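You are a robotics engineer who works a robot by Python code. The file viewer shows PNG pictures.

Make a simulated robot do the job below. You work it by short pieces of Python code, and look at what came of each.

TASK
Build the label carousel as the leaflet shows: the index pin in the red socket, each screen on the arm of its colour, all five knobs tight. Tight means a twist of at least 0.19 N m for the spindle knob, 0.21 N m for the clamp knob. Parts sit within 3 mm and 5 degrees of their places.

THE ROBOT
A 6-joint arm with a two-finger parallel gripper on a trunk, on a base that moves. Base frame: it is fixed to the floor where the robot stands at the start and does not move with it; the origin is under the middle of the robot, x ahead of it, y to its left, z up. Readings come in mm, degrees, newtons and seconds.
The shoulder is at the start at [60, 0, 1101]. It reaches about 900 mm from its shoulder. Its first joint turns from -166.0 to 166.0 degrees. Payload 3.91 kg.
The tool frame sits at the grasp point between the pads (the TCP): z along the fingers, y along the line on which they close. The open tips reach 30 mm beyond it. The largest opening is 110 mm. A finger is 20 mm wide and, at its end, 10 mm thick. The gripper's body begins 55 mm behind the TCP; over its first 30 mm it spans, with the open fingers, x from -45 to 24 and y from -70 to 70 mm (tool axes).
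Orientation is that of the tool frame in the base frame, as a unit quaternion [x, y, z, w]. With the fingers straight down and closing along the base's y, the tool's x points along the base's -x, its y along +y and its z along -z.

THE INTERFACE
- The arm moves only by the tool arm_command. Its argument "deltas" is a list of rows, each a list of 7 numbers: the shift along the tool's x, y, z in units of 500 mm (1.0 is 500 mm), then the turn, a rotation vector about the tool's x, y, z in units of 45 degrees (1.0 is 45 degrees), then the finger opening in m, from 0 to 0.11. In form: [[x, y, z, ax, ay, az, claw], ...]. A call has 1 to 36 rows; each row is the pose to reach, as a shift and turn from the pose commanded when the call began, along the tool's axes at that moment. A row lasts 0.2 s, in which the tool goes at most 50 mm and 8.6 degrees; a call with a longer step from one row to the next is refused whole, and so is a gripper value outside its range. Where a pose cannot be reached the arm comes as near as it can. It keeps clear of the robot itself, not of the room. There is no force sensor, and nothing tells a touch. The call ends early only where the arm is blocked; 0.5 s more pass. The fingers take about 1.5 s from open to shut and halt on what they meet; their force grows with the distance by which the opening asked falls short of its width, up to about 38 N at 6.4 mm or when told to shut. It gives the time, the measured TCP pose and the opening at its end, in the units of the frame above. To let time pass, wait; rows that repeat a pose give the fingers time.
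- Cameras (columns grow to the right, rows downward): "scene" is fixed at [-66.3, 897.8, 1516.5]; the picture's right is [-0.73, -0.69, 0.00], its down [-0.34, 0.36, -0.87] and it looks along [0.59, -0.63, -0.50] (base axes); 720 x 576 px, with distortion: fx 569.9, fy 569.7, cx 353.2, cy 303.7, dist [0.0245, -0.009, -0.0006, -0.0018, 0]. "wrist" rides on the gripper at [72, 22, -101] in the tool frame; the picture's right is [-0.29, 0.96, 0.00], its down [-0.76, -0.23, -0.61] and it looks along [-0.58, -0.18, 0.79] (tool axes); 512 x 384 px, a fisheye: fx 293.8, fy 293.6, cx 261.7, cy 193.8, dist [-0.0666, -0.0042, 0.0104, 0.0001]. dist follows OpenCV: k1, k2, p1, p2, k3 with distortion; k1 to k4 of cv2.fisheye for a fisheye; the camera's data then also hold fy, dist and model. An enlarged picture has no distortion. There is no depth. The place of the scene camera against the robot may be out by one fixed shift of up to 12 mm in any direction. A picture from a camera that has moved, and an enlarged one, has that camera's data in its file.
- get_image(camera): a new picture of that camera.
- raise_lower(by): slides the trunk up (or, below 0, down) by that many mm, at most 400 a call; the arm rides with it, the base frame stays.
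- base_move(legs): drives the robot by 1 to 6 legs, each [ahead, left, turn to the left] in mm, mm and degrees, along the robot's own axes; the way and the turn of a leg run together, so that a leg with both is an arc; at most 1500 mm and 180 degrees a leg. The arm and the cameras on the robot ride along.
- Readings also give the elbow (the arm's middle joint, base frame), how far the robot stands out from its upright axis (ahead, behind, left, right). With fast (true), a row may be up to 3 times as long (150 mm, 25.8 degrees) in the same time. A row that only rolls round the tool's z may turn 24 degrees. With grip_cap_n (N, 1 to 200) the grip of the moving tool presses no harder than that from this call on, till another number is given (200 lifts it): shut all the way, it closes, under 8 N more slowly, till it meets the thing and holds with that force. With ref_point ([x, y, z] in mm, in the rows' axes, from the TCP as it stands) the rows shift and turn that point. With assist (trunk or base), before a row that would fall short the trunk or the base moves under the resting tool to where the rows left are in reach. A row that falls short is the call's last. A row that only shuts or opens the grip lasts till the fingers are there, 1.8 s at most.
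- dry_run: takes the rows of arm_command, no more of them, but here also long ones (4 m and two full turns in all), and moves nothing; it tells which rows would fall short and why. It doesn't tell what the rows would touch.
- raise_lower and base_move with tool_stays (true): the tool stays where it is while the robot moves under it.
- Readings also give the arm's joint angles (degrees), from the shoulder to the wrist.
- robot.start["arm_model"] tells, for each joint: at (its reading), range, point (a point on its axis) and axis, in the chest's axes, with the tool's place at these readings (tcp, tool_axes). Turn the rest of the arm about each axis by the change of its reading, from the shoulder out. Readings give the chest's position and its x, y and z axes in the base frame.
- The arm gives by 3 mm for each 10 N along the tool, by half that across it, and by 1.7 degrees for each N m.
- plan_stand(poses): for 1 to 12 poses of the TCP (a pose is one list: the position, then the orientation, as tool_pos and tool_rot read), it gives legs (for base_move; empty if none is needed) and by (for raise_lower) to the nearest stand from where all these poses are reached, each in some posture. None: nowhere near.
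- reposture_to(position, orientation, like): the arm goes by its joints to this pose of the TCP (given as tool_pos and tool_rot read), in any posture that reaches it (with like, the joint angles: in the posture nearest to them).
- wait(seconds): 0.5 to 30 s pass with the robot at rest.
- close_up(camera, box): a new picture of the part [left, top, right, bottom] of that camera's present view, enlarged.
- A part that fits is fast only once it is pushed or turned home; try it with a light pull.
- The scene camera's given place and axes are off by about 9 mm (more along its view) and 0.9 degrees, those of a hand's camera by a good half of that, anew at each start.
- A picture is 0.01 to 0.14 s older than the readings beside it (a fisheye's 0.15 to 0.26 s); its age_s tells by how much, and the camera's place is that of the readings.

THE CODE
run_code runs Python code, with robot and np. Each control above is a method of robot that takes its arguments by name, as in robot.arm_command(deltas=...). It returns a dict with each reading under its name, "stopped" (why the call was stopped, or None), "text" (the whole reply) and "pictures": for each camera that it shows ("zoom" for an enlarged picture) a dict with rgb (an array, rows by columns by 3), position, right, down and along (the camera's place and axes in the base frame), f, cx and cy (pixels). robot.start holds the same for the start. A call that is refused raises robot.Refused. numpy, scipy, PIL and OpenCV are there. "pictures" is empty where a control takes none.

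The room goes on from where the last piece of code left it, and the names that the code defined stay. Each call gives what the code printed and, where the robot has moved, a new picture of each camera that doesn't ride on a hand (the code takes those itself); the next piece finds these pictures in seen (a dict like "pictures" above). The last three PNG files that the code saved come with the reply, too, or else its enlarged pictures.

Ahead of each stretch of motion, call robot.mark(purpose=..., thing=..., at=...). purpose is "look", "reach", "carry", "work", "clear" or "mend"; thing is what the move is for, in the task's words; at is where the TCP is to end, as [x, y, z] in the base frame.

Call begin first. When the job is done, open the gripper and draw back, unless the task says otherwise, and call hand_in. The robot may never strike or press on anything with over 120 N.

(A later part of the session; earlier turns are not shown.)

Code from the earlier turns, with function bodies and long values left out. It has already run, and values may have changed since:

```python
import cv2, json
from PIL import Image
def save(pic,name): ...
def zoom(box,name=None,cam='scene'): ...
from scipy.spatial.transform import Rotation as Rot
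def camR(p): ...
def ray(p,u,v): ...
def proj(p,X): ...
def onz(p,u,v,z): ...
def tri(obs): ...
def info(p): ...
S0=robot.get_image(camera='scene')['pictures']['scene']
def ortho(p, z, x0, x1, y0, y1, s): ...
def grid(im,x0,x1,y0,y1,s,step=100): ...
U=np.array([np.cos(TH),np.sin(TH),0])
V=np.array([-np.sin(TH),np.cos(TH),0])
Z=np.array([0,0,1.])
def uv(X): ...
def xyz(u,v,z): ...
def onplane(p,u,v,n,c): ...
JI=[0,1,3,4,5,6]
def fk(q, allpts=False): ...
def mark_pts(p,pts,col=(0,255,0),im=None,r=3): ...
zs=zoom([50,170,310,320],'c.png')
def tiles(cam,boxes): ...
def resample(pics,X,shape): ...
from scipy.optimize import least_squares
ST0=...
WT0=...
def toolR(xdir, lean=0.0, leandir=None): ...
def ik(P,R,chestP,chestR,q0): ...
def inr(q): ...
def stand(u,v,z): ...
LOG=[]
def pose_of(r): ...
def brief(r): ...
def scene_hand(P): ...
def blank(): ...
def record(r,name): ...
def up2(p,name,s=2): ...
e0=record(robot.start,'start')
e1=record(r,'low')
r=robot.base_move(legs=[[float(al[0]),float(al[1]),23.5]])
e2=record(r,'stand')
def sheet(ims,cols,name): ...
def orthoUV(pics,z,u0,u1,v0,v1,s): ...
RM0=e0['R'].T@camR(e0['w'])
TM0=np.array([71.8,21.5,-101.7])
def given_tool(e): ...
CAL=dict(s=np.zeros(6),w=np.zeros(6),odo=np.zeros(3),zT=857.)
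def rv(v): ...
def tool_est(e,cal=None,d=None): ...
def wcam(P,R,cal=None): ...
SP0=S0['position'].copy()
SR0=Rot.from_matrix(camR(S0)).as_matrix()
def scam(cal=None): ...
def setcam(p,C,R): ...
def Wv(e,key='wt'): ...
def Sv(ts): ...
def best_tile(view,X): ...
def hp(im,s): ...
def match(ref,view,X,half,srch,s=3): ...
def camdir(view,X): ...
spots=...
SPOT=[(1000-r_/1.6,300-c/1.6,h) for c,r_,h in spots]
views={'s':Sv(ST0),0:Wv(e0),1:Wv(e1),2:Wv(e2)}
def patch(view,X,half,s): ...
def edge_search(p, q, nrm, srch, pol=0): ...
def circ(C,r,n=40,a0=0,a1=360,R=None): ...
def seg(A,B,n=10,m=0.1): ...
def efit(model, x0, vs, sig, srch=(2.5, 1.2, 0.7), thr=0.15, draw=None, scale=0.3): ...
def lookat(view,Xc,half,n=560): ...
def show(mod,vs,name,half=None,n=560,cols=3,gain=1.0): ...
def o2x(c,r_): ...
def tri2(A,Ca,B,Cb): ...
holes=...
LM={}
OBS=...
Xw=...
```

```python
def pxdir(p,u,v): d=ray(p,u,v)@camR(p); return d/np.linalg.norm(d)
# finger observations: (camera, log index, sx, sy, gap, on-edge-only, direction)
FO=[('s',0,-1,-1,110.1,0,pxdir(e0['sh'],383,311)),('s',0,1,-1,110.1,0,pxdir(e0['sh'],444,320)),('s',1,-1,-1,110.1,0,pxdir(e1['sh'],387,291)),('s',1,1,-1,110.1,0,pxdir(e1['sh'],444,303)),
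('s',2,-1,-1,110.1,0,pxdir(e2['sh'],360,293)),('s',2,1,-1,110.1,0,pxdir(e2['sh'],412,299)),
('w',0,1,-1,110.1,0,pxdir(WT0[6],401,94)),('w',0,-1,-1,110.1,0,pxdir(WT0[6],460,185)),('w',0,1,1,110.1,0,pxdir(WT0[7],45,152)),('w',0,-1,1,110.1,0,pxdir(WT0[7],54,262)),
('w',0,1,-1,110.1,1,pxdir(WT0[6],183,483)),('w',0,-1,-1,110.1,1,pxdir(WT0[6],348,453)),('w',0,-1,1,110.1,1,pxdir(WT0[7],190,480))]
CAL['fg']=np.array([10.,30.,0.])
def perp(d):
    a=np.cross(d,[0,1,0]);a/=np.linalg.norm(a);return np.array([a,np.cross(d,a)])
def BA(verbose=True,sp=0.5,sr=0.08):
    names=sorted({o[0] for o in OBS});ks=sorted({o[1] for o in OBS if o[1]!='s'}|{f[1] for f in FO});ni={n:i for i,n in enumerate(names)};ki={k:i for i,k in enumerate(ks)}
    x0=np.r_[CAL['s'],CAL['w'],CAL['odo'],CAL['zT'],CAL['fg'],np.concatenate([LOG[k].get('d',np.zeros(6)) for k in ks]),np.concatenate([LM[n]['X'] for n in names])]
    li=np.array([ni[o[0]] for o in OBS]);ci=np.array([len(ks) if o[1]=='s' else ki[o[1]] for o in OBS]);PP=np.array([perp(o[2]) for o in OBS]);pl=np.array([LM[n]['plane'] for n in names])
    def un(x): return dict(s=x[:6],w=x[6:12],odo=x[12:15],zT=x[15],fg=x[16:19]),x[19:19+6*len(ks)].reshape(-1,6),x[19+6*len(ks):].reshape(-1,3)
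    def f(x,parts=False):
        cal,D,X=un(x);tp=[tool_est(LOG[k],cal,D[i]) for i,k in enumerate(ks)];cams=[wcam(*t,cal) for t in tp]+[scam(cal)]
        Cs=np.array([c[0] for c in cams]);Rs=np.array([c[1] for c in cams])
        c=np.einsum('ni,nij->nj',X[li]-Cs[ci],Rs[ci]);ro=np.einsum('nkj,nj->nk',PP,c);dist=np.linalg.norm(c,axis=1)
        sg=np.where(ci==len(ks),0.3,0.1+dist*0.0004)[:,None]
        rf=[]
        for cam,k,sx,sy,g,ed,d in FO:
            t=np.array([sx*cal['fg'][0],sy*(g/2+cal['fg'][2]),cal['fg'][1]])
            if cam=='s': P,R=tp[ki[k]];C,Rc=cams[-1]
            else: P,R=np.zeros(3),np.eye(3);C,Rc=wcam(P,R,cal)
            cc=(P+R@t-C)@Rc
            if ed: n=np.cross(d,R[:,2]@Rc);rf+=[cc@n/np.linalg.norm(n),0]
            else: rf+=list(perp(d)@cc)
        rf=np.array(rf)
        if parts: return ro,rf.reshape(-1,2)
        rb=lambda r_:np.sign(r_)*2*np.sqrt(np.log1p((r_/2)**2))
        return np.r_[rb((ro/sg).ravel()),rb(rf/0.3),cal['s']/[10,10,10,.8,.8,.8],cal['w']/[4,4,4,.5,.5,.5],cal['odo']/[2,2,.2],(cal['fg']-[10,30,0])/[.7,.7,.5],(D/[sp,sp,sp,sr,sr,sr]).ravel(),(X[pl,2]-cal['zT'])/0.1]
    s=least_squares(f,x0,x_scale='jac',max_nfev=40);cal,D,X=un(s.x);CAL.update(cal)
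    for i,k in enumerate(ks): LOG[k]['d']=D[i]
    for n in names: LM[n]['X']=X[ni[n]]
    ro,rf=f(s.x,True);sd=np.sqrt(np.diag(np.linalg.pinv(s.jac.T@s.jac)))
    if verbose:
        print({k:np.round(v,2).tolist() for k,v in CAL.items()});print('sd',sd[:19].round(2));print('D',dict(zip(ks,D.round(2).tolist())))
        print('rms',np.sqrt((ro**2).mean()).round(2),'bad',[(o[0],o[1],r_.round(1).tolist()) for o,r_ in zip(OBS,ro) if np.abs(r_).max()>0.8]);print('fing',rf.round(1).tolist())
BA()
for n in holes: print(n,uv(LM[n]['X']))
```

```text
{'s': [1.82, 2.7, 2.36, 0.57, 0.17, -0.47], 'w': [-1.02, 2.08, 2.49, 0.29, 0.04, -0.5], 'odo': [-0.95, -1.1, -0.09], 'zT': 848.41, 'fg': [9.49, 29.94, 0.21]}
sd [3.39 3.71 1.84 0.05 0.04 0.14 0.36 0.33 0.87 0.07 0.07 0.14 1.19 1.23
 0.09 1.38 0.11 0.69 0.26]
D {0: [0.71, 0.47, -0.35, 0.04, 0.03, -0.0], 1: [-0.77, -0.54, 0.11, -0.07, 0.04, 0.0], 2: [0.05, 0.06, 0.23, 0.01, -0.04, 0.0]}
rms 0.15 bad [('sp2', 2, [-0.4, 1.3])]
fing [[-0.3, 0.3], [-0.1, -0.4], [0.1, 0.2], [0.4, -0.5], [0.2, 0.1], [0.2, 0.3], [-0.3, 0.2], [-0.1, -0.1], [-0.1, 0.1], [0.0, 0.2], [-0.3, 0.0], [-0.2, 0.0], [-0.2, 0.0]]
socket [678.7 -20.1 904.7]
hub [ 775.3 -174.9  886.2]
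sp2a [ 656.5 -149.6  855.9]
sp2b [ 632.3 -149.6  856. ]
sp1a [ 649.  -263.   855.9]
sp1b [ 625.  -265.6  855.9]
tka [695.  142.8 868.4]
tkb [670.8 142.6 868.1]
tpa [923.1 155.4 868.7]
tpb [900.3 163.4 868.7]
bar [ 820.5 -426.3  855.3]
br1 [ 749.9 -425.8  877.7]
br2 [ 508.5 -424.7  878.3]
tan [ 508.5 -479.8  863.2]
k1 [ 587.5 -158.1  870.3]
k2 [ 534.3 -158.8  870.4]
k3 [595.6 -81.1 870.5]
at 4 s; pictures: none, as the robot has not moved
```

```python
ZT=CAL['zT']
zw=zoom([450,230,512,330],None,'wrist'); zw2=zoom([0,300,100,384],None,'wrist')
sheet([zw['rgb'],zw2['rgb']],2,'a.png')
SV0=Sv(ST0);S0c=Sv(S0)[0];zsc=Sv(zs)[0];W2=Wv(e2)
for k,q in dict(fl=(349,570),bl=(33,467),fr=(501,186),br=(366,171)).items(): print(k,uv(onz(S0c,*q,ZT)))
for c in (985,995,1005):
    B=onplane(zsc,50,328,U,c); zt=B[2]; F=onz(zsc,280,371,zt); print('back',uv(B),'front',uv(F),'far',uv(onz(zsc,654,107,zt)),'under',uv(onplane(zsc,282,389,U,F@U)),'bracket',uv(onplane(zsc,141,463,U,c-5)))
def facing(C0,r,Cam,n=16,half=70):
    d=Cam-C0;a=np.degrees(np.arctan2(d@V,d@U));return circ(C0,r,n,a-half,a+half)
def cylsides(C0,r,z0,z1,Cam,n=8):
    d=Cam-C0;d[2]=0;D=np.linalg.norm(d);d/=D;t=np.cross(Z,d);s=r/D;o=[]
    for sg in(-1,1):
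        p=C0+r*(s*d+sg*np.sqrt(1-s*s)*t);o.append(seg(np.r_[p[:2],z0],np.r_[p[:2],z1],n,0.05))
    return o
def m_ring(x,k,C): # u,v,ztop,ro,ri,h
    c=xyz(*x[:3]);return [circ(c,x[3]),circ(c,x[4],24),facing(c-x[5]*Z,x[3],C)]
g=onz(S0c,304.3,240.3,ZT+8)
x,o=efit(m_ring,[*uv(g),23,8.5,8],[SV0],[5,5,0.01,2,1,2],draw='b.png');print('washer',x.round(1),o);WASH=x
def m_spindle(x,k,C): # u,v,z boss top, r boss, r shaft, z shoulder
    c=xyz(x[0],x[1],x[2]);return [facing(c,x[3],C,24,110)]+cylsides(c,x[4],x[2]+25,x[5]-5,C)+[facing(c,x[4],C,8),facing(xyz(x[0],x[1],x[5]),x[4],C,8)]
g=tri2(o2x(404,408),views[2][0]['position'],o2x(566,397),SP0);print(uv(g))
x,o=efit(m_spindle,[713.5,15,896,22,7.5,955],[SV0,W2],[5,5,5,2,1,6],srch=(4,2,1),draw='c.png');print('spindle',x.round(1),o)
```

```text
fl [457.3 421.  848.4]
bl [981.5 416.8 848.4]
fr [  461.9 -1169.9   848.4]
br [  972.  -1181.    848.4]
back [ 985.   243.6 1127.9] front [ 830.   245.  1127.9] far [ 831.2 -219.  1127.9] under [ 830.   246.3 1117.7] bracket [ 980.   210.4 1022. ]
back [ 995.   234.8 1122.3] front [ 837.8  236.2 1122.3] far [ 839.  -234.5 1122.3] under [ 837.8  237.5 1111.9] bracket [ 990.   201.  1014.8]
back [1005.   225.9 1116.6] front [ 845.6  227.4 1116.6] far [ 846.8 -250.  1116.6] under [ 845.6  228.7 1106.1] bracket [1000.   191.7 1007.5]
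washer [ 923.1 -487.9  856.4   24.     8.3    3.1] {'n': 80, 'inl': 0.89, 'rms': 0.08}
[716.   14.4 905.9]
spindle [714.9  16.1 898.4  24.2   7.9 955.7] {'n': 112, 'inl': 0.88, 'rms': 0.15}
at 4 s; pictures: a.png, b.png, c.png
```

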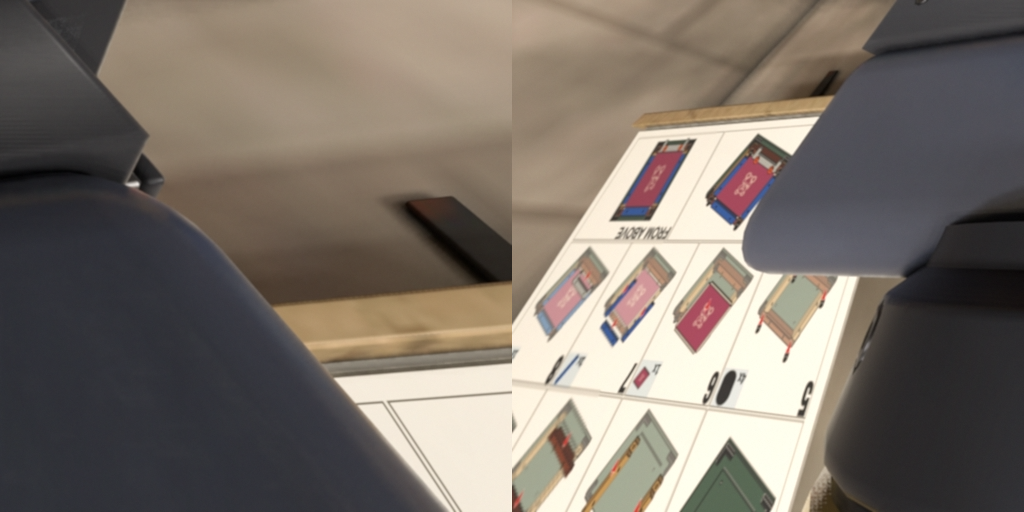

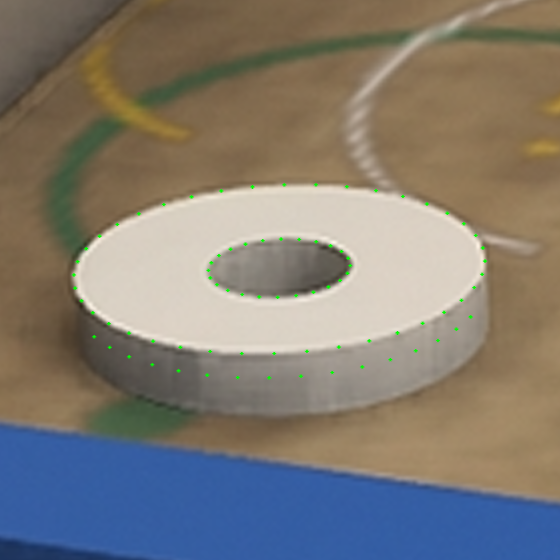

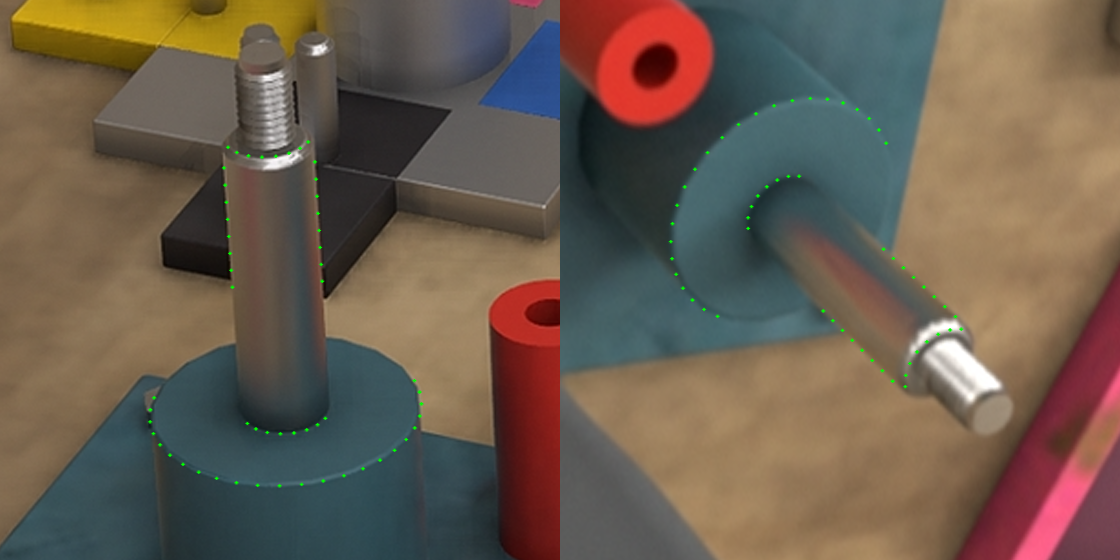

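```python
C,R=wcam(*tool_est(e2)); zwc=setcam(zw,C,R); zw2c=setcam(zw2,C,R)
def hit(pw,a,b,ps,q):
    n=np.cross(ray(pw,*a),ray(pw,*b));return uv(onplane(ps,*q,n,n@pw['position']))
print('top',hit(zwc,(330,361),(511,347),zsc,(280,371)),hit(zwc,(330,361),(511,347),zsc,(654,107)),'bottom',hit(zwc,(275,303),(511,281),zsc,(282,389)))
print('bracket',tri([(zwc,450,197),(zsc,141,463)]),tri([(zwc,404,203),(zsc,166,458)]))
from scipy.spatial.transform import Slerp
ST=dict(P=None,R=None,gap=0.11,last=r)
ST['P'],ST['R']=tool_est(e2)
def chest(r=None):
    r=r or ST['last'];return np.array(r['chest position'],float),Rot.from_matrix(np.array(r['chest axes']).T).as_matrix()
def plan(wps,v=45.,w=7.5,vend=None,blend=40.,start=None,roll=False):
    # wps: list of (P,R,gap mm or None[,speed mm/row]); corners are rounded; returns poses per row
    P0,R0_,g0=start or (ST['P'],ST['R'],ST['gap']*1000)
    Ps=[P0];Rs=[R0_];gs=[g0];vs=[]
    for wp in wps:
        Ps.append(np.array(wp[0],float));Rs.append(Rs[-1] if wp[1] is None else wp[1]);gs.append(gs[-1] if wp[2] is None else wp[2]);vs.append(wp[3] if len(wp)>3 else v)
    dur=[];rvs=[]
    for i in range(len(wps)):
        a=Rot.from_matrix(Rs[i+1]@Rs[i].T).as_rotvec();rvs.append(a)
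        dur.append(max(np.linalg.norm(Ps[i+1]-Ps[i])/vs[i],np.degrees(np.linalg.norm(a))/w,abs(gs[i+1]-gs[i])/14,1e-3))
    t0=np.r_[0,np.cumsum(dur)];bl=[]
    for i in range(len(wps)+1):
        if i==0 or i==len(wps): b=min(1.5,dur[min(i,len(wps)-1)])
        else:
            sp=max(np.linalg.norm(Ps[i+1]-Ps[i])/dur[i],np.linalg.norm(Ps[i]-Ps[i-1])/dur[i-1],1e-6)
            b=min(2*blend/sp,dur[i],dur[i-1],3)
        bl.append(max(b,1e-3))
    def ramp(t,b): return np.where(t<-b/2,0,np.where(t>b/2,t,(t+b/2)**2/(2*b)))
    T0=-bl[0]/2;T1=t0[-1]+bl[-1]/2;n=int(np.ceil(T1-T0));out=[]
    for t in T0+(T1-T0)*np.arange(1,n+1)/n:
        s=[float((ramp(t-t0[i],bl[i])-ramp(t-t0[i+1],bl[i+1]))/dur[i]) for i in range(len(wps))]
        P=P0+sum(si*(Ps[i+1]-Ps[i]) for i,si in enumerate(s));g=g0+sum(si*(gs[i+1]-gs[i]) for i,si in enumerate(s));R=R0_
        for i,si in enumerate(s): R=Rot.from_rotvec(si*rvs[i]).as_matrix()@R
        out.append((P,R,g))
    return out
# hand outline in tool axes: (centre, radius)
def hand_spheres(g):
    o=[]
    for sy in(-1,1):
        for z in(25,10,-10,-30,-50):
            for x in(-5,5): o.append(((x,sy*(g/2+5+(2 if z<15 else 0)),z),5.5+(2 if z<15 else 0),'finger'))
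    for x in(-37,-12,16):
        for y in(-62,-30,0,30,62):
            for z in(-63,-85,-102):
                if x==-37 and abs(y)>40 and z==-63: pass
                o.append(((x,y,z),9,'body'))
    o+=[((0,0,-125),42,'flange'),((0,0,-160),46,'flange'),((86,26,-121),24,'cam'),((75,23,-104),14,'cam'),((55,17,-130),12,'cam')]
    return o
def boxd(p,lo,hi):
    q=np.c_[p@U,p@V,p[:,2]];d=np.maximum(np.array(lo)-q,q-np.array(hi));return np.linalg.norm(np.maximum(d,0),axis=1)+np.minimum(d.max(1),0)
SH=dict(u=830,z0=1116,z1=1129)
def world_boxes():
    return {'shelf':((SH['u'],-225,SH['z0']),(1000,248,SH['z1']+3)),'leaflet':((SH['u']+5,-215,SH['z1']),(1000,235,1220)),'leaflet hi':((SH['u']+40,-215,1220),(1000,235,1430)),'shelf2':((SH['u'],-1080,SH['z0']),(1000,-560,1430)),'wall':((983,-1500,0),(1100,800,2000)),'bracket':((970,185,1015),(1000,215,1120)),'bracket2':((970,-195,1015),(1000,-160,1120)),**EXTRA}
EXTRA={'spindle':((707,8,850),(723,24,975))}
def check(path,q0=None,skip=(),verbose=True):
    cP,cR=chest();q=np.array(ST['last']['joint angles'],float) if q0 is None else q0;worst={};qs=[];bad=0;B=world_boxes()
    for i,(P,R,g) in enumerate(path):
        q,e=ik(P,R,cP,cR,q);qs.append(q)
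        if e>0.5 or not inr(q): bad+=1
        hs=hand_spheres(g);p=P+np.array([h[0] for h in hs],float)@R.T;rad=[h[1] for h in hs];nm=[h[2] for h in hs]
        pts=[cP+cR@a for a in fk(q,True)[2]];sh,el,fo,wr=pts[1],pts[2],pts[3],pts[4]
        ax=np.cross(wr-fo,R[:,2]);ax/=np.linalg.norm(ax)+1e-9
        ex=[(wr+s*22*ax,42,'wrist') for s in(-1,0,1)]+[(wr+(fo-wr)*s,50,'forearm') for s in(.2,.4,.6,.8,1)]+[(sh+(el-sh)*s,60,'upper') for s in(.3,.5,.7,1)]
        p=np.r_[p,[a[0] for a in ex]];rad=np.r_[rad,[a[1] for a in ex]];nm+= [a[2] for a in ex]
        for k,(lo,hi) in B.items():
            if k in skip: continue
            d=boxd(p,lo,hi)-rad;j=d.argmin()
            if d[j]<worst.get(k,(60,))[0]: worst[k]=(round(float(d[j]),1),nm[j],i)
        m=np.array([a!='finger' for a in nm]);d=(p[:,2]-rad-ZT)[m];j=d.argmin()
        if d[j]<worst.get('bench',(100,))[0]: worst['bench']=(round(float(d[j]),1),np.array(nm)[m][j],i)
    qs=np.array(qs);dq=np.abs(np.diff(qs,axis=0)).max(0) if len(qs)>1 else np.zeros(7)
    if verbose: print(len(path),'rows; bad',bad,'q end',qs[-1][JI].round(),'j5 min',qs[:,5].min().round(),'j6',qs[:,6].min().round(),qs[:,6].max().round(),'dq',dq[JI].round(),worst)
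    return dict(bad=bad,q=qs[-1],worst=worst)
def rows_of(path):
    P0,R0_=ST['P'],ST['R']
    return [[*map(float,R0_.T@(P-P0)/500),*map(float,np.degrees(Rot.from_matrix(R0_.T@R).as_rotvec())/45),float(np.clip(g/1000,0,0.11))] for P,R,g in path]
def go(path,quiet=False,**kw):
    while path:
        ch,path=path[:36],path[36:]
        r=robot.arm_command(deltas=rows_of(ch),**kw);ST['last']=r;ST['P'],ST['R'],ST['gap']=ch[-1][0].copy(),ch[-1][1].copy(),ch[-1][2]/1000
        if r['stopped']: print('STOPPED',r['text']);ST['P'],ST['R']=pose_of(r);break
    P,R=pose_of(r)
    if not quiet: brief(r);print('  read-cmd',uv(P-ST['P']),np.degrees(Rot.from_matrix(R@ST['R'].T).as_rotvec()).round(2))
    return r
def tip2tcp(X,R,z=30,x=0): return np.array(X,float)-R@np.array([x,0,z])
print(uv(chest()[0]),uv(ST['P']))
for ln in(15,20,25):
  Rg=toolR(150,ln);Pg=tip2tcp(xyz(923,-488,ZT+1.5),Rg,30,6)
  path=plan([(Pg+60*Z,Rg,70),(Pg,None,None)]);check(path)
```

```text
top [ 810.5  267.2 1142.2] [ 823.5 -203.5 1133.6] bottom [ 831.1  245.1 1116.9]
bracket (array([ 822.9,  576.6, 1020. ]), array([0.3, 0.3])) (array([ 829.9,  559.4, 1016.8]), array([3.7, 3.7]))
[ 246.8 -118.1  980.2] [ 581.6 -231.4 1131.7]
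14 rows; bad 0 q end [33. 70. 24.  0. 71. -1.] j5 min 71.0 j6 -24.0 -1.0 dq [ 1.  8. 11.  0.  4.  3.] {'shelf2': (41.0, 'wrist', 11), 'wall': (4.9, 'body', 13), 'bench': (79.7, np.str_('body'), 13)}
14 rows; bad 0 q end [33. 65. 34.  0. 60. -1.] j5 min 60.0 j6 -24.0 -1.0 dq [2. 7. 9. 0. 5. 3.] {'shelf2': (50.7, 'wrist', 11), 'wall': (12.6, 'body', 13), 'bench': (76.5, np.str_('body'), 13)}
14 rows; bad 0 q end [33. 62. 42.  1. 51. -2.] j5 min 51.0 j6 -24.0 -1.0 dq [2. 6. 8. 0. 5. 3.] {'shelf2': (59.5, 'body', 10), 'wall': (20.3, 'body', 13), 'bench': (72.6, np.str_('body'), 13)}
at 4 s; pictures: none, as the robot has not moved
```

```python
Rg=toolR(166,21);Pg=tip2tcp(xyz(923,-488,ZT+2.2),Rg,30,7)
path=plan([(xyz(790,-430,1010),toolR(170,14),80),(Pg+42*Z,Rg,64)],blend=80);c=check(path)
check(plan([(Pg,None,None)],start=path[-1]),c['q'])
if c['bad']==0 and min(v[0] for v in c['worst'].values())>15:
    robot.mark(purpose='reach',thing='white washer',at=Pg.round(1).tolist())
    r=go(path);e3=record(r,'washer hover');up2(e3['w'],'a.png');save(e3['sh'],'b.png')
    P,R=tool_est(e3);print('cam-cmd',uv(P-ST['P']),np.degrees(Rot.from_matrix(R@ST['R'].T).as_rotvec()).round(2));print(r['text'])
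```

```text
13 rows; bad 0 q end [ 34.  64.  31.   7.  66. -21.] j5 min 65.0 j6 -27.0 -21.0 dq [2. 6. 8. 1. 4. 1.] {'shelf2': (30.8, 'wrist', 12), 'wall': (28.5, 'body', 12)}
2 rows; bad 0 q end [ 34.  66.  34.   8.  61. -22.] j5 min 61.0 j6 -22.0 -21.0 dq [0. 1. 1. 0. 3. 0.] {'shelf2': (35.1, 'wrist', 0), 'wall': (28.5, 'body', 1), 'bench': (76.8, np.str_('body'), 1)}
t 8.0 uvz [ 919.5 -487.1  924.1] gap 64.3 q [34.6, 63.1, 0.0, 31.4, 7.7, 65.8, -21.4] stop None
  read-cmd [ 0.6 -0.1  1. ] [ 0.04 -0.04  0.12]
cam-cmd [-0.8  0.6  2.4] [0.18 0.04 0.29]
clock: 8.0
tool_pos: [1036.9, -87.3, 924.1]
tool_rot: [-0.079, 0.98, 0.015, 0.182]
finger_gap: 64.3
joint angles: [34.6, 63.1, 0.0, 31.4, 7.7, 65.8, -21.4]
elbow: [634.6, -40.1, 1173.6]
joints allow a turn about the tool's z of: [190.0, -150.0]
trunk travel left (down, up): [-421.0, 169.0]
robot x, y, heading: [276.0, -14.8, 24.4]
stands out: [692.0, 296.0, 296.0, 439.0]
chest position: [276.2, -11.4, 981.4]
chest axes: [[0.9102, 0.4142, -0.001], [-0.4142, 0.9102, 0.0004], [0.0011, 0.0, 1.0]]
at 8 s; pictures: scene, a.png, b.png
```

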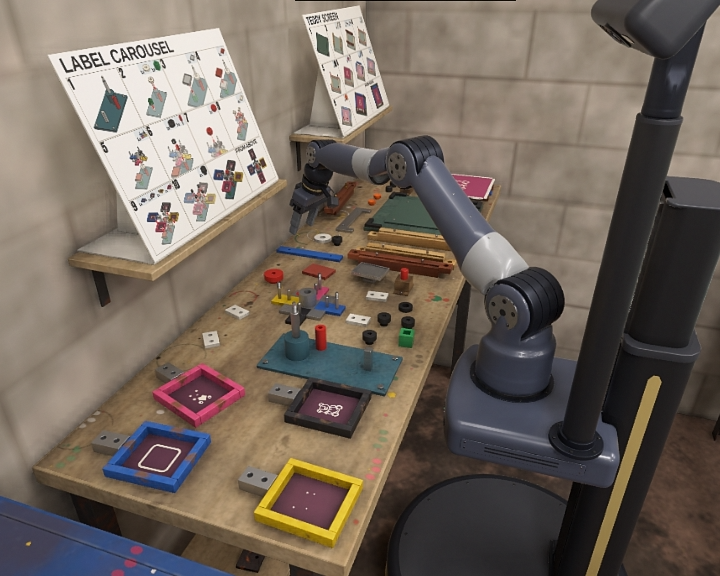

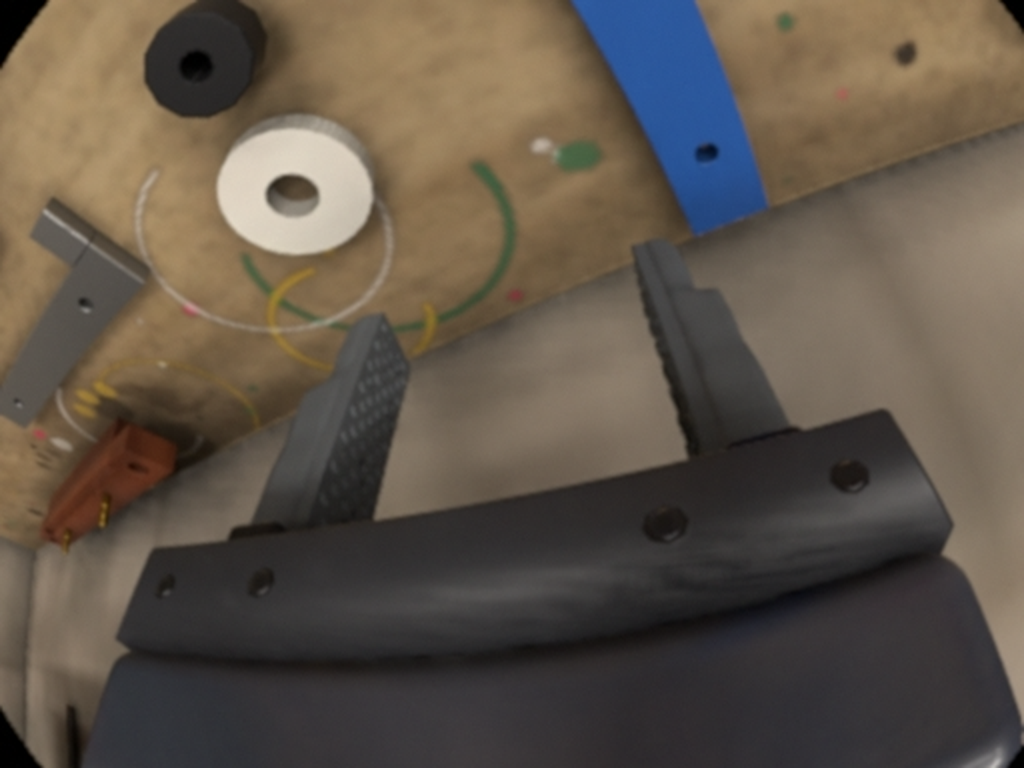

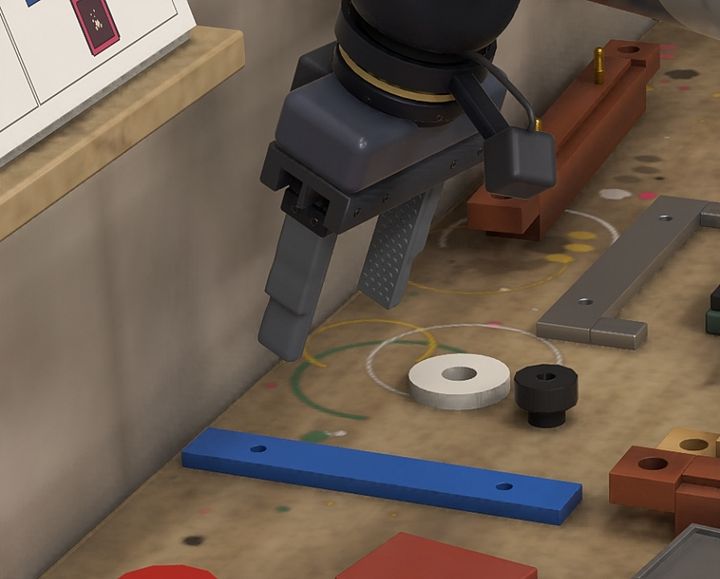

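```python
S1=seen['scene']
def scenediff(A,B,name):
    a=cv2.GaussianBlur(A['rgb'].astype(np.float32),(0,0),1);b=cv2.GaussianBlur(B['rgb'].astype(np.float32),(0,0),1)
    d=np.abs(a/np.median(a)-b/np.median(b)).max(2);Image.fromarray(np.clip(d*400,0,255).astype(np.uint8)[140:,:520]).resize((1040,872)).save(name)
scenediff(S0,S1,'a.png')
W3=Wv(e3);SH3=Sv(e3['sh'])
Image.fromarray(orthoUV(W3,ZT,780,1000,-680,-300,3)).save('b.png')
Image.fromarray(orthoUV(SH3+SV0,ZT,780,1000,-680,-300,3)).save('c.png')
```

```text
at 8 s; pictures: a.png, b.png, c.png
```

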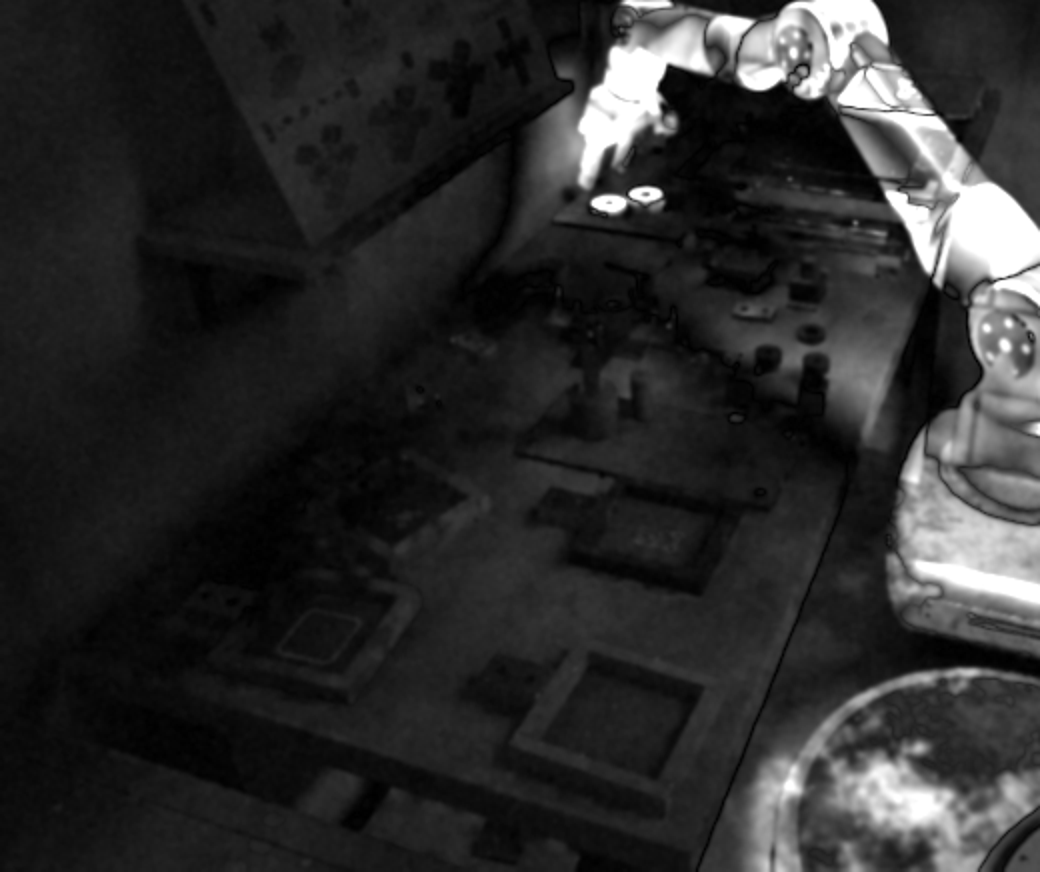

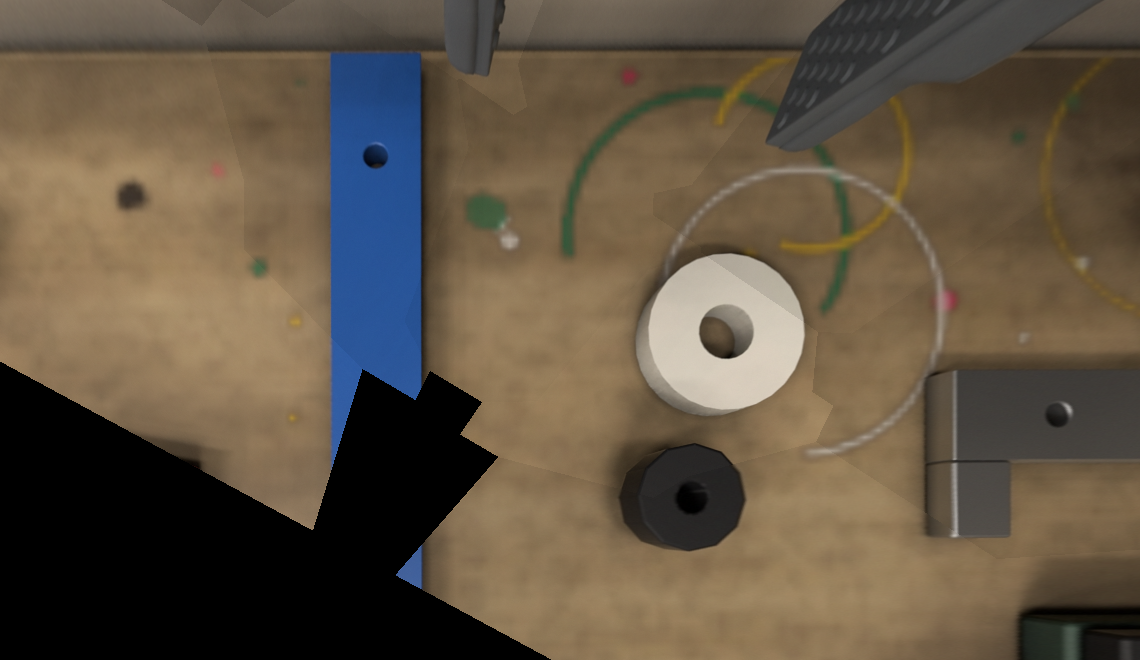

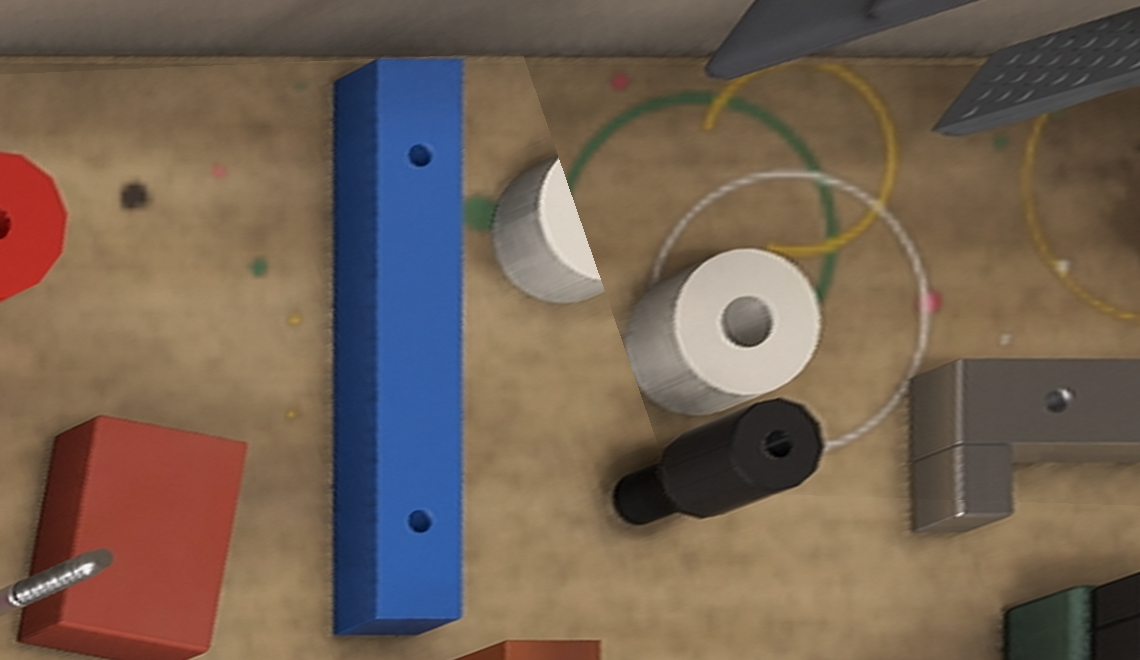

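```python
def add_spots(sp,kref,vref,others,tag,srch=8,thr=0.8,z=None):
    for n,(u,v,h) in enumerate(sp):
        X=xyz(u,v,CAL['zT'] if z is None else z);ref=patch(vref,X,h,3)
        if ref is None: continue
        o=[(kref,camdir(vref,X))];txt=''
        for k,vw in others:
            m=match(ref,vw,X,h,srch)
            if m: txt+=' %s %s %.2f'%(k,uv(m[0]-X)[:2],m[1])
            if m and m[1]>thr: o.append((k,camdir(vw,m[0])))
        print(n,round(u),round(v),txt)
        if len(o)>1: nm='%s%d'%(tag,n);LM[nm]=dict(X=X,plane=z is None);OBS.extend([(nm,k,d) for k,d in o])
def add_hole(nm,X,r_,kv,srch=(2.5,1.2,0.7),minin=0.8):
    if nm not in LM: LM[nm]=dict(X=np.array(X,float),plane=False)
    txt=''
    for k,vw,*G in kv:
        C=vw[0]['position'];X0=C+(G[0]-C)*(X[2]-C[2])/(G[0][2]-C[2]) if G else X
        x,o=efit(lambda x,k_,C:[circ(X0+x[0]*U+x[1]*V,x[2])],[0,0,r_],[vw],[5,5,0.4],thr=0.08,srch=srch)
        txt+=' | %s %s %s'%(k,x.round(1),o['inl'])
        if o['inl']>minin and abs(x[2]-r_)<0.9: OBS.append((nm,k,camdir(vw,X0+x[0]*U+x[1]*V)))
    print(nm,txt)
o3=lambda c,r_:xyz(1000-r_/3,-300-c/3,ZT)
sp=[(1000-r_/3,-300-c/3,h) for c,r_,h in[(131,195,10),(218,171,7),(259,267,8),(295,322,6),(292,418,6),(629,76,6),(947,300,9),(1023,338,6),(1018,136,6),(1081,263,7),(570,240,9),(830,175,12),(890,205,10),(715,105,9)]]
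add_spots(sp,3,W3,[('s',SH3)],'w3_',srch=10)
for nm,a,b,r_ in[('bar2',(375,155),(420,155),3.6),('k4',(691,497),(777,443),4.3),('wash',(726,331),(747,321),8.4),('gbar',(1058,413),(1058,399),4)]:
    A,B=o3(*a),o3(*b);X=tri2(A,W3[0]['position'],B,SH3[0]['position']);add_hole(nm,X,r_,[(3,W3,A),('s',SH3,B)])
FO+=[('s',3,-1,-1,64.3,0,pxdir(e3['sh'],359,289)),('s',3,1,-1,64.3,0,pxdir(e3['sh'],391,309))]
BA()
for n in ('bar2','k4','wash','gbar','sp2a','k1','socket'): print(n,uv(LM[n]['X']))
```

```text
0 935 -344  s [-0.4 -0.5] 0.99
1 943 -373  s [-0.8  0.1] 0.90
2 911 -386  s [-0.1  0.6] 0.98
3 893 -398  s [0.3 1.3] 0.65
4 861 -397  s [1.2 1.3] 0.76
5 975 -510  s [-1.7  3.1] 0.94
6 900 -616  s [-1.   5.5] 0.97
7 887 -641  s [-1.8  6.4] 0.82
8 955 -639  s [-2.8  5.8] 0.76
9 912 -660  s [-1.   6.5] 0.96
10 920 -490  s [-1.1  2.7] 0.98
11 942 -577  s [-1.4  4.7] 0.96
12 932 -597  s [-1.3  5.1] 0.96
13 965 -538  s [-1.9  3.9] 0.94
bar2  | 3 [-0.4 -0.2  3.8] 1.0 | s [-0.5  0.5  3.5] 1.0
k4  | 3 [-0.1 -0.3  4.5] 1.0 | s [-0.4 -0.5  4.1] 0.97
wash  | 3 [-0.2 -0.2  8.7] 1.0 | s [-0.3 -0.   8.3] 1.0
gbar  | 3 [-0.7  0.4  3.7] 1.0 | s [-1.3  0.7  3.2] 0.9
{'s': [5.71, 0.39, -0.0, 0.53, 0.09, -0.57], 'w': [-1.26, 2.29, 2.75, 0.3, -0.01, -0.37], 'odo': [-0.0, -0.49, -0.06], 'zT': 850.37, 'fg': [9.46, 29.66, 0.09]}
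sd [1.85 2.06 1.33 0.05 0.03 0.08 0.28 0.26 0.76 0.06 0.06 0.1  0.85 1.07
 0.08 0.87 0.1  0.67 0.22]
D {0: [0.69, 0.54, -0.42, 0.04, 0.03, -0.0], 1: [-0.69, -0.57, 0.43, -0.06, 0.03, -0.0], 2: [0.23, -0.16, 0.85, -0.01, -0.03, 0.03], 3: [-0.24, 0.19, -0.87, 0.04, 0.01, -0.04]}
rms 0.16 bad [('sp2', 2, [-0.5, 1.5])]
fing [[-0.3, 0.4], [-0.1, -0.3], [0.1, 0.2], [0.3, -0.5], [0.2, 0.0], [0.2, 0.3], [-0.2, 0.1], [0.0, -0.2], [-0.1, 0.2], [0.0, 0.3], [-0.4, 0.0], [-0.2, 0.0], [-0.1, 0.0], [0.0, 0.4], [0.7, -0.2]]
bar2 [ 939.4 -426.1  858.1]
k4 [ 832.8 -514.5  872.3]
wash [ 884.9 -534.3  858. ]
gbar [ 858.8 -636.7  857.6]
sp2a [ 656.6 -150.4  857.9]
k1 [ 587.8 -158.7  872.3]
socket [678.9 -21.4 906.4]
at 8 s; pictures: none, as the robot has not moved
```

```python
def rebase(e,rot=True):
    P,R=tool_est(e);print('rebase',uv(P-ST['P']),np.degrees(Rot.from_matrix(R@ST['R'].T).as_rotvec()).round(2));ST['P']=P
    if rot: ST['R']=R
def grip(g=0,**kw):
    r=robot.arm_command(deltas=[[0,0,0,0,0,0,g/1000]],**kw);ST['last']=r;ST['gap']=g/1000;brief(r);return r
ZT=CAL['zT'];W3=Wv(e3);SH3=Sv(e3['sh'])
x,o=efit(lambda x,k,C:m_ring(x,k,C)[:2],[884.9,-534.3,858,24,8.5,8],[W3,SH3],[5,5,3,2,1,2]);print(x.round(2),o);WASH=x
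rebase(e3)
Rg=toolR(162,19);Pg=tip2tcp(xyz(x[0],x[1],ZT+2.3),Rg,30,7)
path=plan([(Pg+25*Z,Rg,62,25),(Pg,None,None,12)],blend=10);c=check(path)
print([uv(p[0]+p[1]@[10,0,30]).tolist() for p in path])
if c['bad']==0 and min(v[0] for v in c['worst'].values())>12:
    robot.mark(purpose='reach',thing='white washer',at=Pg.round(1).tolist())
    r=go(path);e4=record(r,'washer pre');up2(e4['w'],'a.png');save(e4['sh'],'b.png')
```

```text
[ 884.89 -534.19  858.06   24.06    8.36    8.  ] {'n': 128, 'inl': 1.0, 'rms': 0.1}
rebase [-0.9  0.8  1.5] [0.22 0.05 0.25]
7 rows; bad 0 q end [ 39.  65.  34.   7.  63. -22.] j5 min 63.0 j6 -22.0 -21.0 dq [2. 1. 1. 0. 1. 0.] {'shelf2': (2.2, 'wrist', 3), 'wall': (32.7, 'body', 0), 'bench': (78.3, np.str_('body'), 6)}
[[915.6, -491.1, 891.4], [904.6, -505.0, 886.5], [891.6, -521.5, 880.8], [882.4, -533.0, 873.7], [882.2, -533.3, 863.4], [882.2, -533.3, 854.7], [882.2, -533.3, 851.7]]
at 8 s; pictures: none, as the robot has not moved
```

```python
z=Sv(zoom([270,95,390,191],'a.png'))[0]; z_sh2=z
zsc=Sv(zs)[0]
B=onplane(zsc,50,328,U,986); zt=B[2]; F=onz(zsc,280,371,zt); print('back',uv(B),'front',uv(F),'far',uv(onz(zsc,654,107,zt)),'under',uv(onplane(zsc,282,389,U,F@U)))
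P,R=tool_est(e3);cP,cR=chest();pts=[cP+cR@a for a in fk(np.array(e3['r']['joint angles']),True)[2]];print([uv(p) for p in pts])
```

```text
back [ 986.   239.2 1127.6] front [ 831.1  241.1 1127.6] far [ 832.3 -223.6 1127.6] under [ 831.1  242.4 1117.4]
[array([ 309.3, -117.7,  815.8]), array([ 309.5, -117.7,  981.5]), array([ 569.8, -288.3, 1172.6]), array([ 657.4, -345.7, 1134.1]), array([ 847.9, -470.5, 1115.9]), array([ 872.4, -476.3, 1050.6])]
at 8 s; pictures: a.png
```

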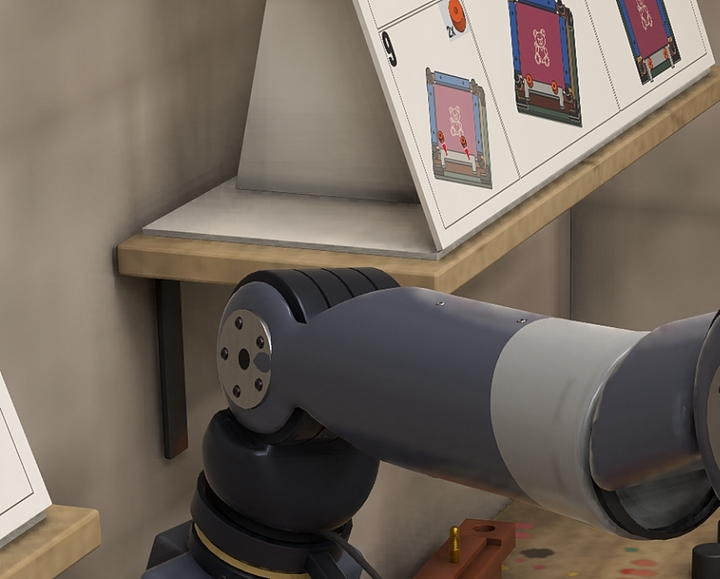

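```python
b2=uv(onplane(z_sh2,117,246,U,986));f2=uv(onplane(z_sh2,438,264,U,831.5));print(b2,f2)
wr=pts[4];ax=np.cross(wr-pts[3],R[:,2]);ax/=np.linalg.norm(ax)
for s in (-1,1): print([proj(z_sh2,wr+s*k*ax).round() for k in (35,45,55)])
print('px/mm',z_sh2['f']/((wr-z_sh2['position'])@z_sh2['along']))
V2=max(b2[1],f2[1])+4
def world_boxes():
    return {'shelf':((SH['u'],-227,SH['z0']),(1000,245,SH['z1']+3)),'leaflet':((SH['u']+5,-215,SH['z1']),(1000,235,1220)),'leaflet hi':((SH['u']+40,-215,1220),(1000,235,1430)),'shelf2':((SH['u'],-1080,SH['z0']),(1000,V2,1430)),'wall':((983,-1500,0),(1100,800,2000)),'bracket':((970,185,1015),(1000,215,1120)),'bracket2':((970,-195,1015),(1000,-160,1120)),**EXTRA}
c=check(path)
if c['bad']==0 and min(v[0] for v in c['worst'].values())>12:
    robot.mark(purpose='reach',thing='white washer',at=Pg.round(1).tolist())
    r=go(path);e4=record(r,'washer pre');up2(e4['w'],'a.png');save(e4['sh'],'b.png')
```

```text
[ 986.  -567.9 1126.9] [ 831.5 -569.4 1130.9]
[array([[387., 351.]]), array([[407., 351.]]), array([[425., 350.]])]
[array([[249., 357.]]), array([[229., 358.]]), array([[209., 359.]])]
px/mm 2.385273554716391
7 rows; bad 0 q end [ 39.  65.  34.   7.  63. -22.] j5 min 63.0 j6 -22.0 -21.0 dq [2. 1. 1. 0. 1. 0.] {'shelf2': (5.0, 'wrist', 3), 'wall': (32.7, 'body', 0), 'bench': (78.3, np.str_('body'), 6)}
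at 8 s; pictures: none, as the robot has not moved
```

```python
import inspect
def check(path,q0=None,skip=(),verbose=True):
    cP,cR=chest();q=np.array(ST['last']['joint angles'],float) if q0 is None else q0;worst={};qs=[q];bad=0;B=world_boxes()
    for i,(P,R,g) in enumerate(path):
        q,e=ik(P,R,cP,cR,q);qs.append(q)
        if e>0.5 or not inr(q): bad+=1
        hs=hand_spheres(g);p=P+np.array([h[0] for h in hs],float)@R.T;rad=[h[1] for h in hs];nm=[h[2] for h in hs]
        pts=[cP+cR@a for a in fk(q,True)[2]];sh,el,fo,wr=pts[1],pts[2],pts[3],pts[4]
        ax=np.cross(wr-fo,R[:,2]);ax/=np.linalg.norm(ax)+1e-9
        ex=[(wr+s*12*ax,38,'wrist') for s in(-1,1)]+[(wr+(fo-wr)*s,38+12*s,'forearm') for s in(.2,.4,.6,.8,1)]+[(sh+(el-sh)*s,60,'upper') for s in(.3,.5,.7,1)]
        p=np.r_[p,[a[0] for a in ex]];rad=np.r_[rad,[a[1] for a in ex]];nm+= [a[2] for a in ex]
        for k,(lo,hi) in B.items():
            if k in skip: continue
            d=boxd(p,lo,hi)-rad;j=d.argmin()
            if d[j]<worst.get(k,(60,))[0]: worst[k]=(round(float(d[j]),1),nm[j],i)
        m=np.array([a!='finger' for a in nm]);d=(p[:,2]-rad-ZT)[m];j=d.argmin()
        if d[j]<worst.get('bench',(70,))[0]: worst['bench']=(round(float(d[j]),1),str(np.array(nm)[m][j]),i)
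    qs=np.array(qs);dq=np.abs(np.diff(qs,axis=0)).max(0)
    if verbose: print(len(path),'rows; bad',bad,'q end',qs[-1][JI].round(),'j5 min',qs[:,5].min().round(),'j6',qs[:,6].min().round(),qs[:,6].max().round(),'dq',dq[JI].round(),worst)
    return dict(bad=bad,q=qs[-1],worst=worst,min=min([v[0] for v in worst.values()]+[99]))
Rg=toolR(160,22);Pg=tip2tcp(xyz(WASH[0],WASH[1],ZT+2.5),Rg,30,7)
path=plan([(Pg+25*Z,Rg,62,25),(Pg,None,None,12)],blend=10);c=check(path)
if c['bad']==0 and c['min']>15:
    robot.mark(purpose='reach',thing='white washer',at=Pg.round(1).tolist())
    r=go(path);e4=record(r,'washer pre');up2(e4['w'],'a.png');save(e4['sh'],'b.png')
```

```text
7 rows; bad 0 q end [ 39.  63.  39.   8.  57. -21.] j5 min 57.0 j6 -21.0 -21.0 dq [2. 1. 2. 0. 2. 0.] {'shelf2': (22.9, 'wrist', 3), 'wall': (33.0, 'body', 0)}
t 9.7 uvz [ 881.2 -531.9  882.8] gap 62.5 q [39.1, 63.4, 0.0, 38.3, 7.5, 57.6, -20.6] stop None
  read-cmd [ 0.8  0.7 -0.5] [-0.21  0.21 -0.22]
at 10 s; pictures: scene, a.png, b.png
```

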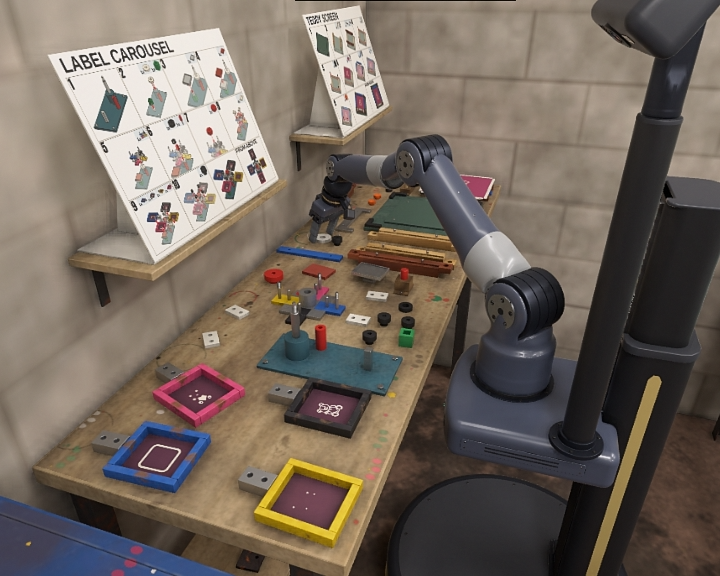

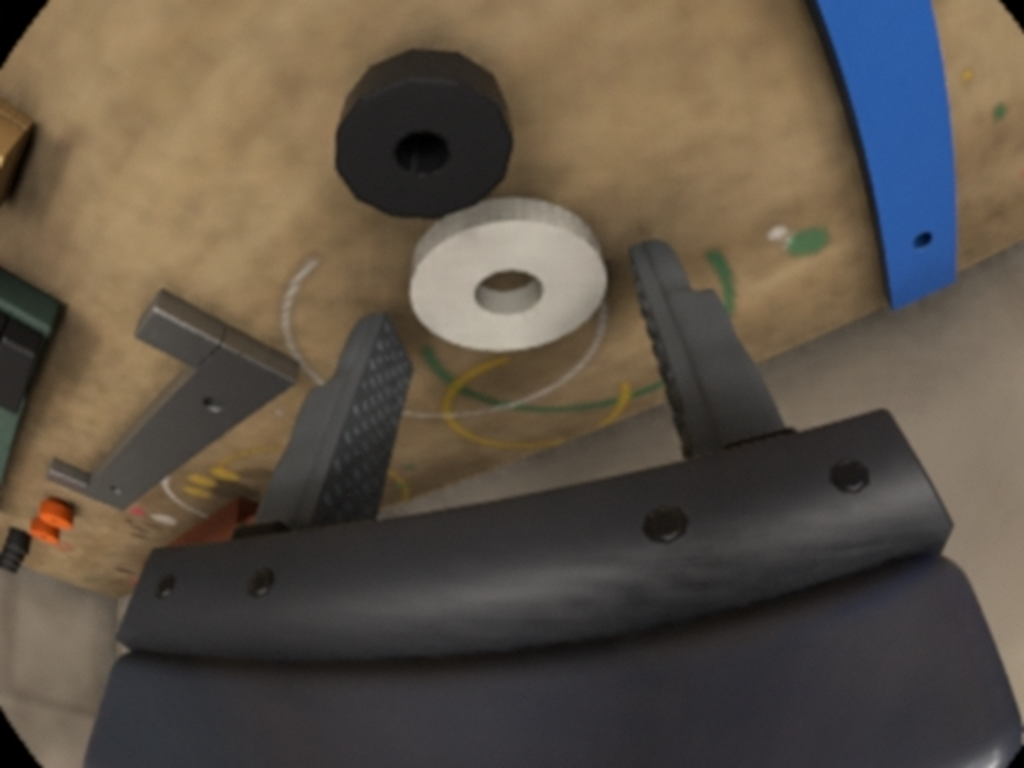

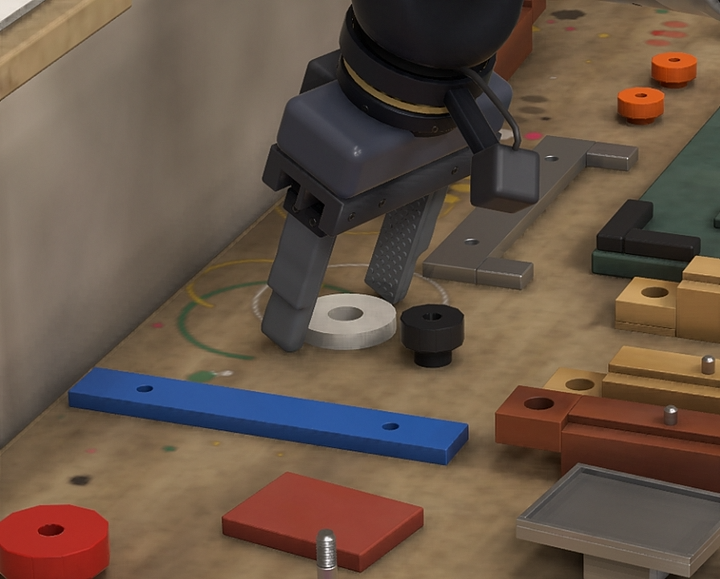

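```python
HR={n:v[2] for n,v in holes.items()};HR.update(bar2=3.7,k4=4.3,wash=8.4,gbar=3.7)
GONE=set()
def localize(e,holes_=(),srch=4,maxd=330,doBA=True,half=8):
    k=[i for i,a in enumerate(LOG) if a is e][0];vw=Wv(e);C=vw[0]['position'];n=0;txt=[]
    for nm,l in list(LM.items()):
        if nm in GONE or np.linalg.norm(l['X']-C)>maxd or any(o[0]==nm and o[1]==k for o in OBS): continue
        if l['plane']:
            kr=[o[1] for o in OBS if o[0]==nm and o[1]!='s'][0];ref=patch(Wv(LOG[kr]),l['X'],half,3)
            m=None if ref is None else match(ref,vw,l['X'],half,srch)
            if m and m[1]>0.85: OBS.append((nm,k,camdir(vw,m[0])));txt.append((nm,uv(m[0]-l['X'])[:2].tolist()))
        elif nm in holes_: add_hole(nm,l['X'],HR[nm],[(k,vw)])
    print(txt)
    if doBA: BA(False);print('zT %.2f'%CAL['zT'],'w',CAL['w'].round(2),'fg',CAL['fg'].round(2),'d',e.get('d',np.zeros(6)).round(2))
FO+=[('s',4,-1,-1,62.5,0,pxdir(e4['sh'],364,287))]
localize(e4,['bar2','k4','wash','gbar'])
ZT=CAL['zT'];P,R=tool_est(e4);print('corner',uv(P+R@[9.5,0,CAL['fg'][1]]),'washer in tool',(R.T@(LM['wash']['X']-P)).round(1),'est-cmd',uv(P-ST['P']))
```

```text
bar2  | 4 [-3.4 -1.1  3.5] 1.0
k4  | 4 [-0.2  1.5  4.2] 0.97
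wash  | 4 [-1.4  2.   8.2] 1.0
gbar  | 4 [-0.7  3.6  3.1] 0.72
[('w3_0', [-2.8, -3.6]), ('w3_1', [-2.9, -2.4]), ('w3_2', [-2.2, -2.0]), ('w3_10', [-2.8, 0.9]), ('w3_11', [-2.6, 3.0]), ('w3_12', [-2.4, 3.6]), ('w3_13', [-3.7, 2.2])]
zT 849.21 w [-1.16  2.22  2.64  0.26 -0.   -0.36] fg [ 9.48 29.85  0.15] d [-0.33 -0.43  1.45  0.06 -0.03  0.  ]
corner [ 883.4 -533.8  853.4] washer in tool [ 6.5  0.5 27.1] est-cmd [ 1.  -0.4  1.3]
at 10 s; pictures: none, as the robot has not moved
```

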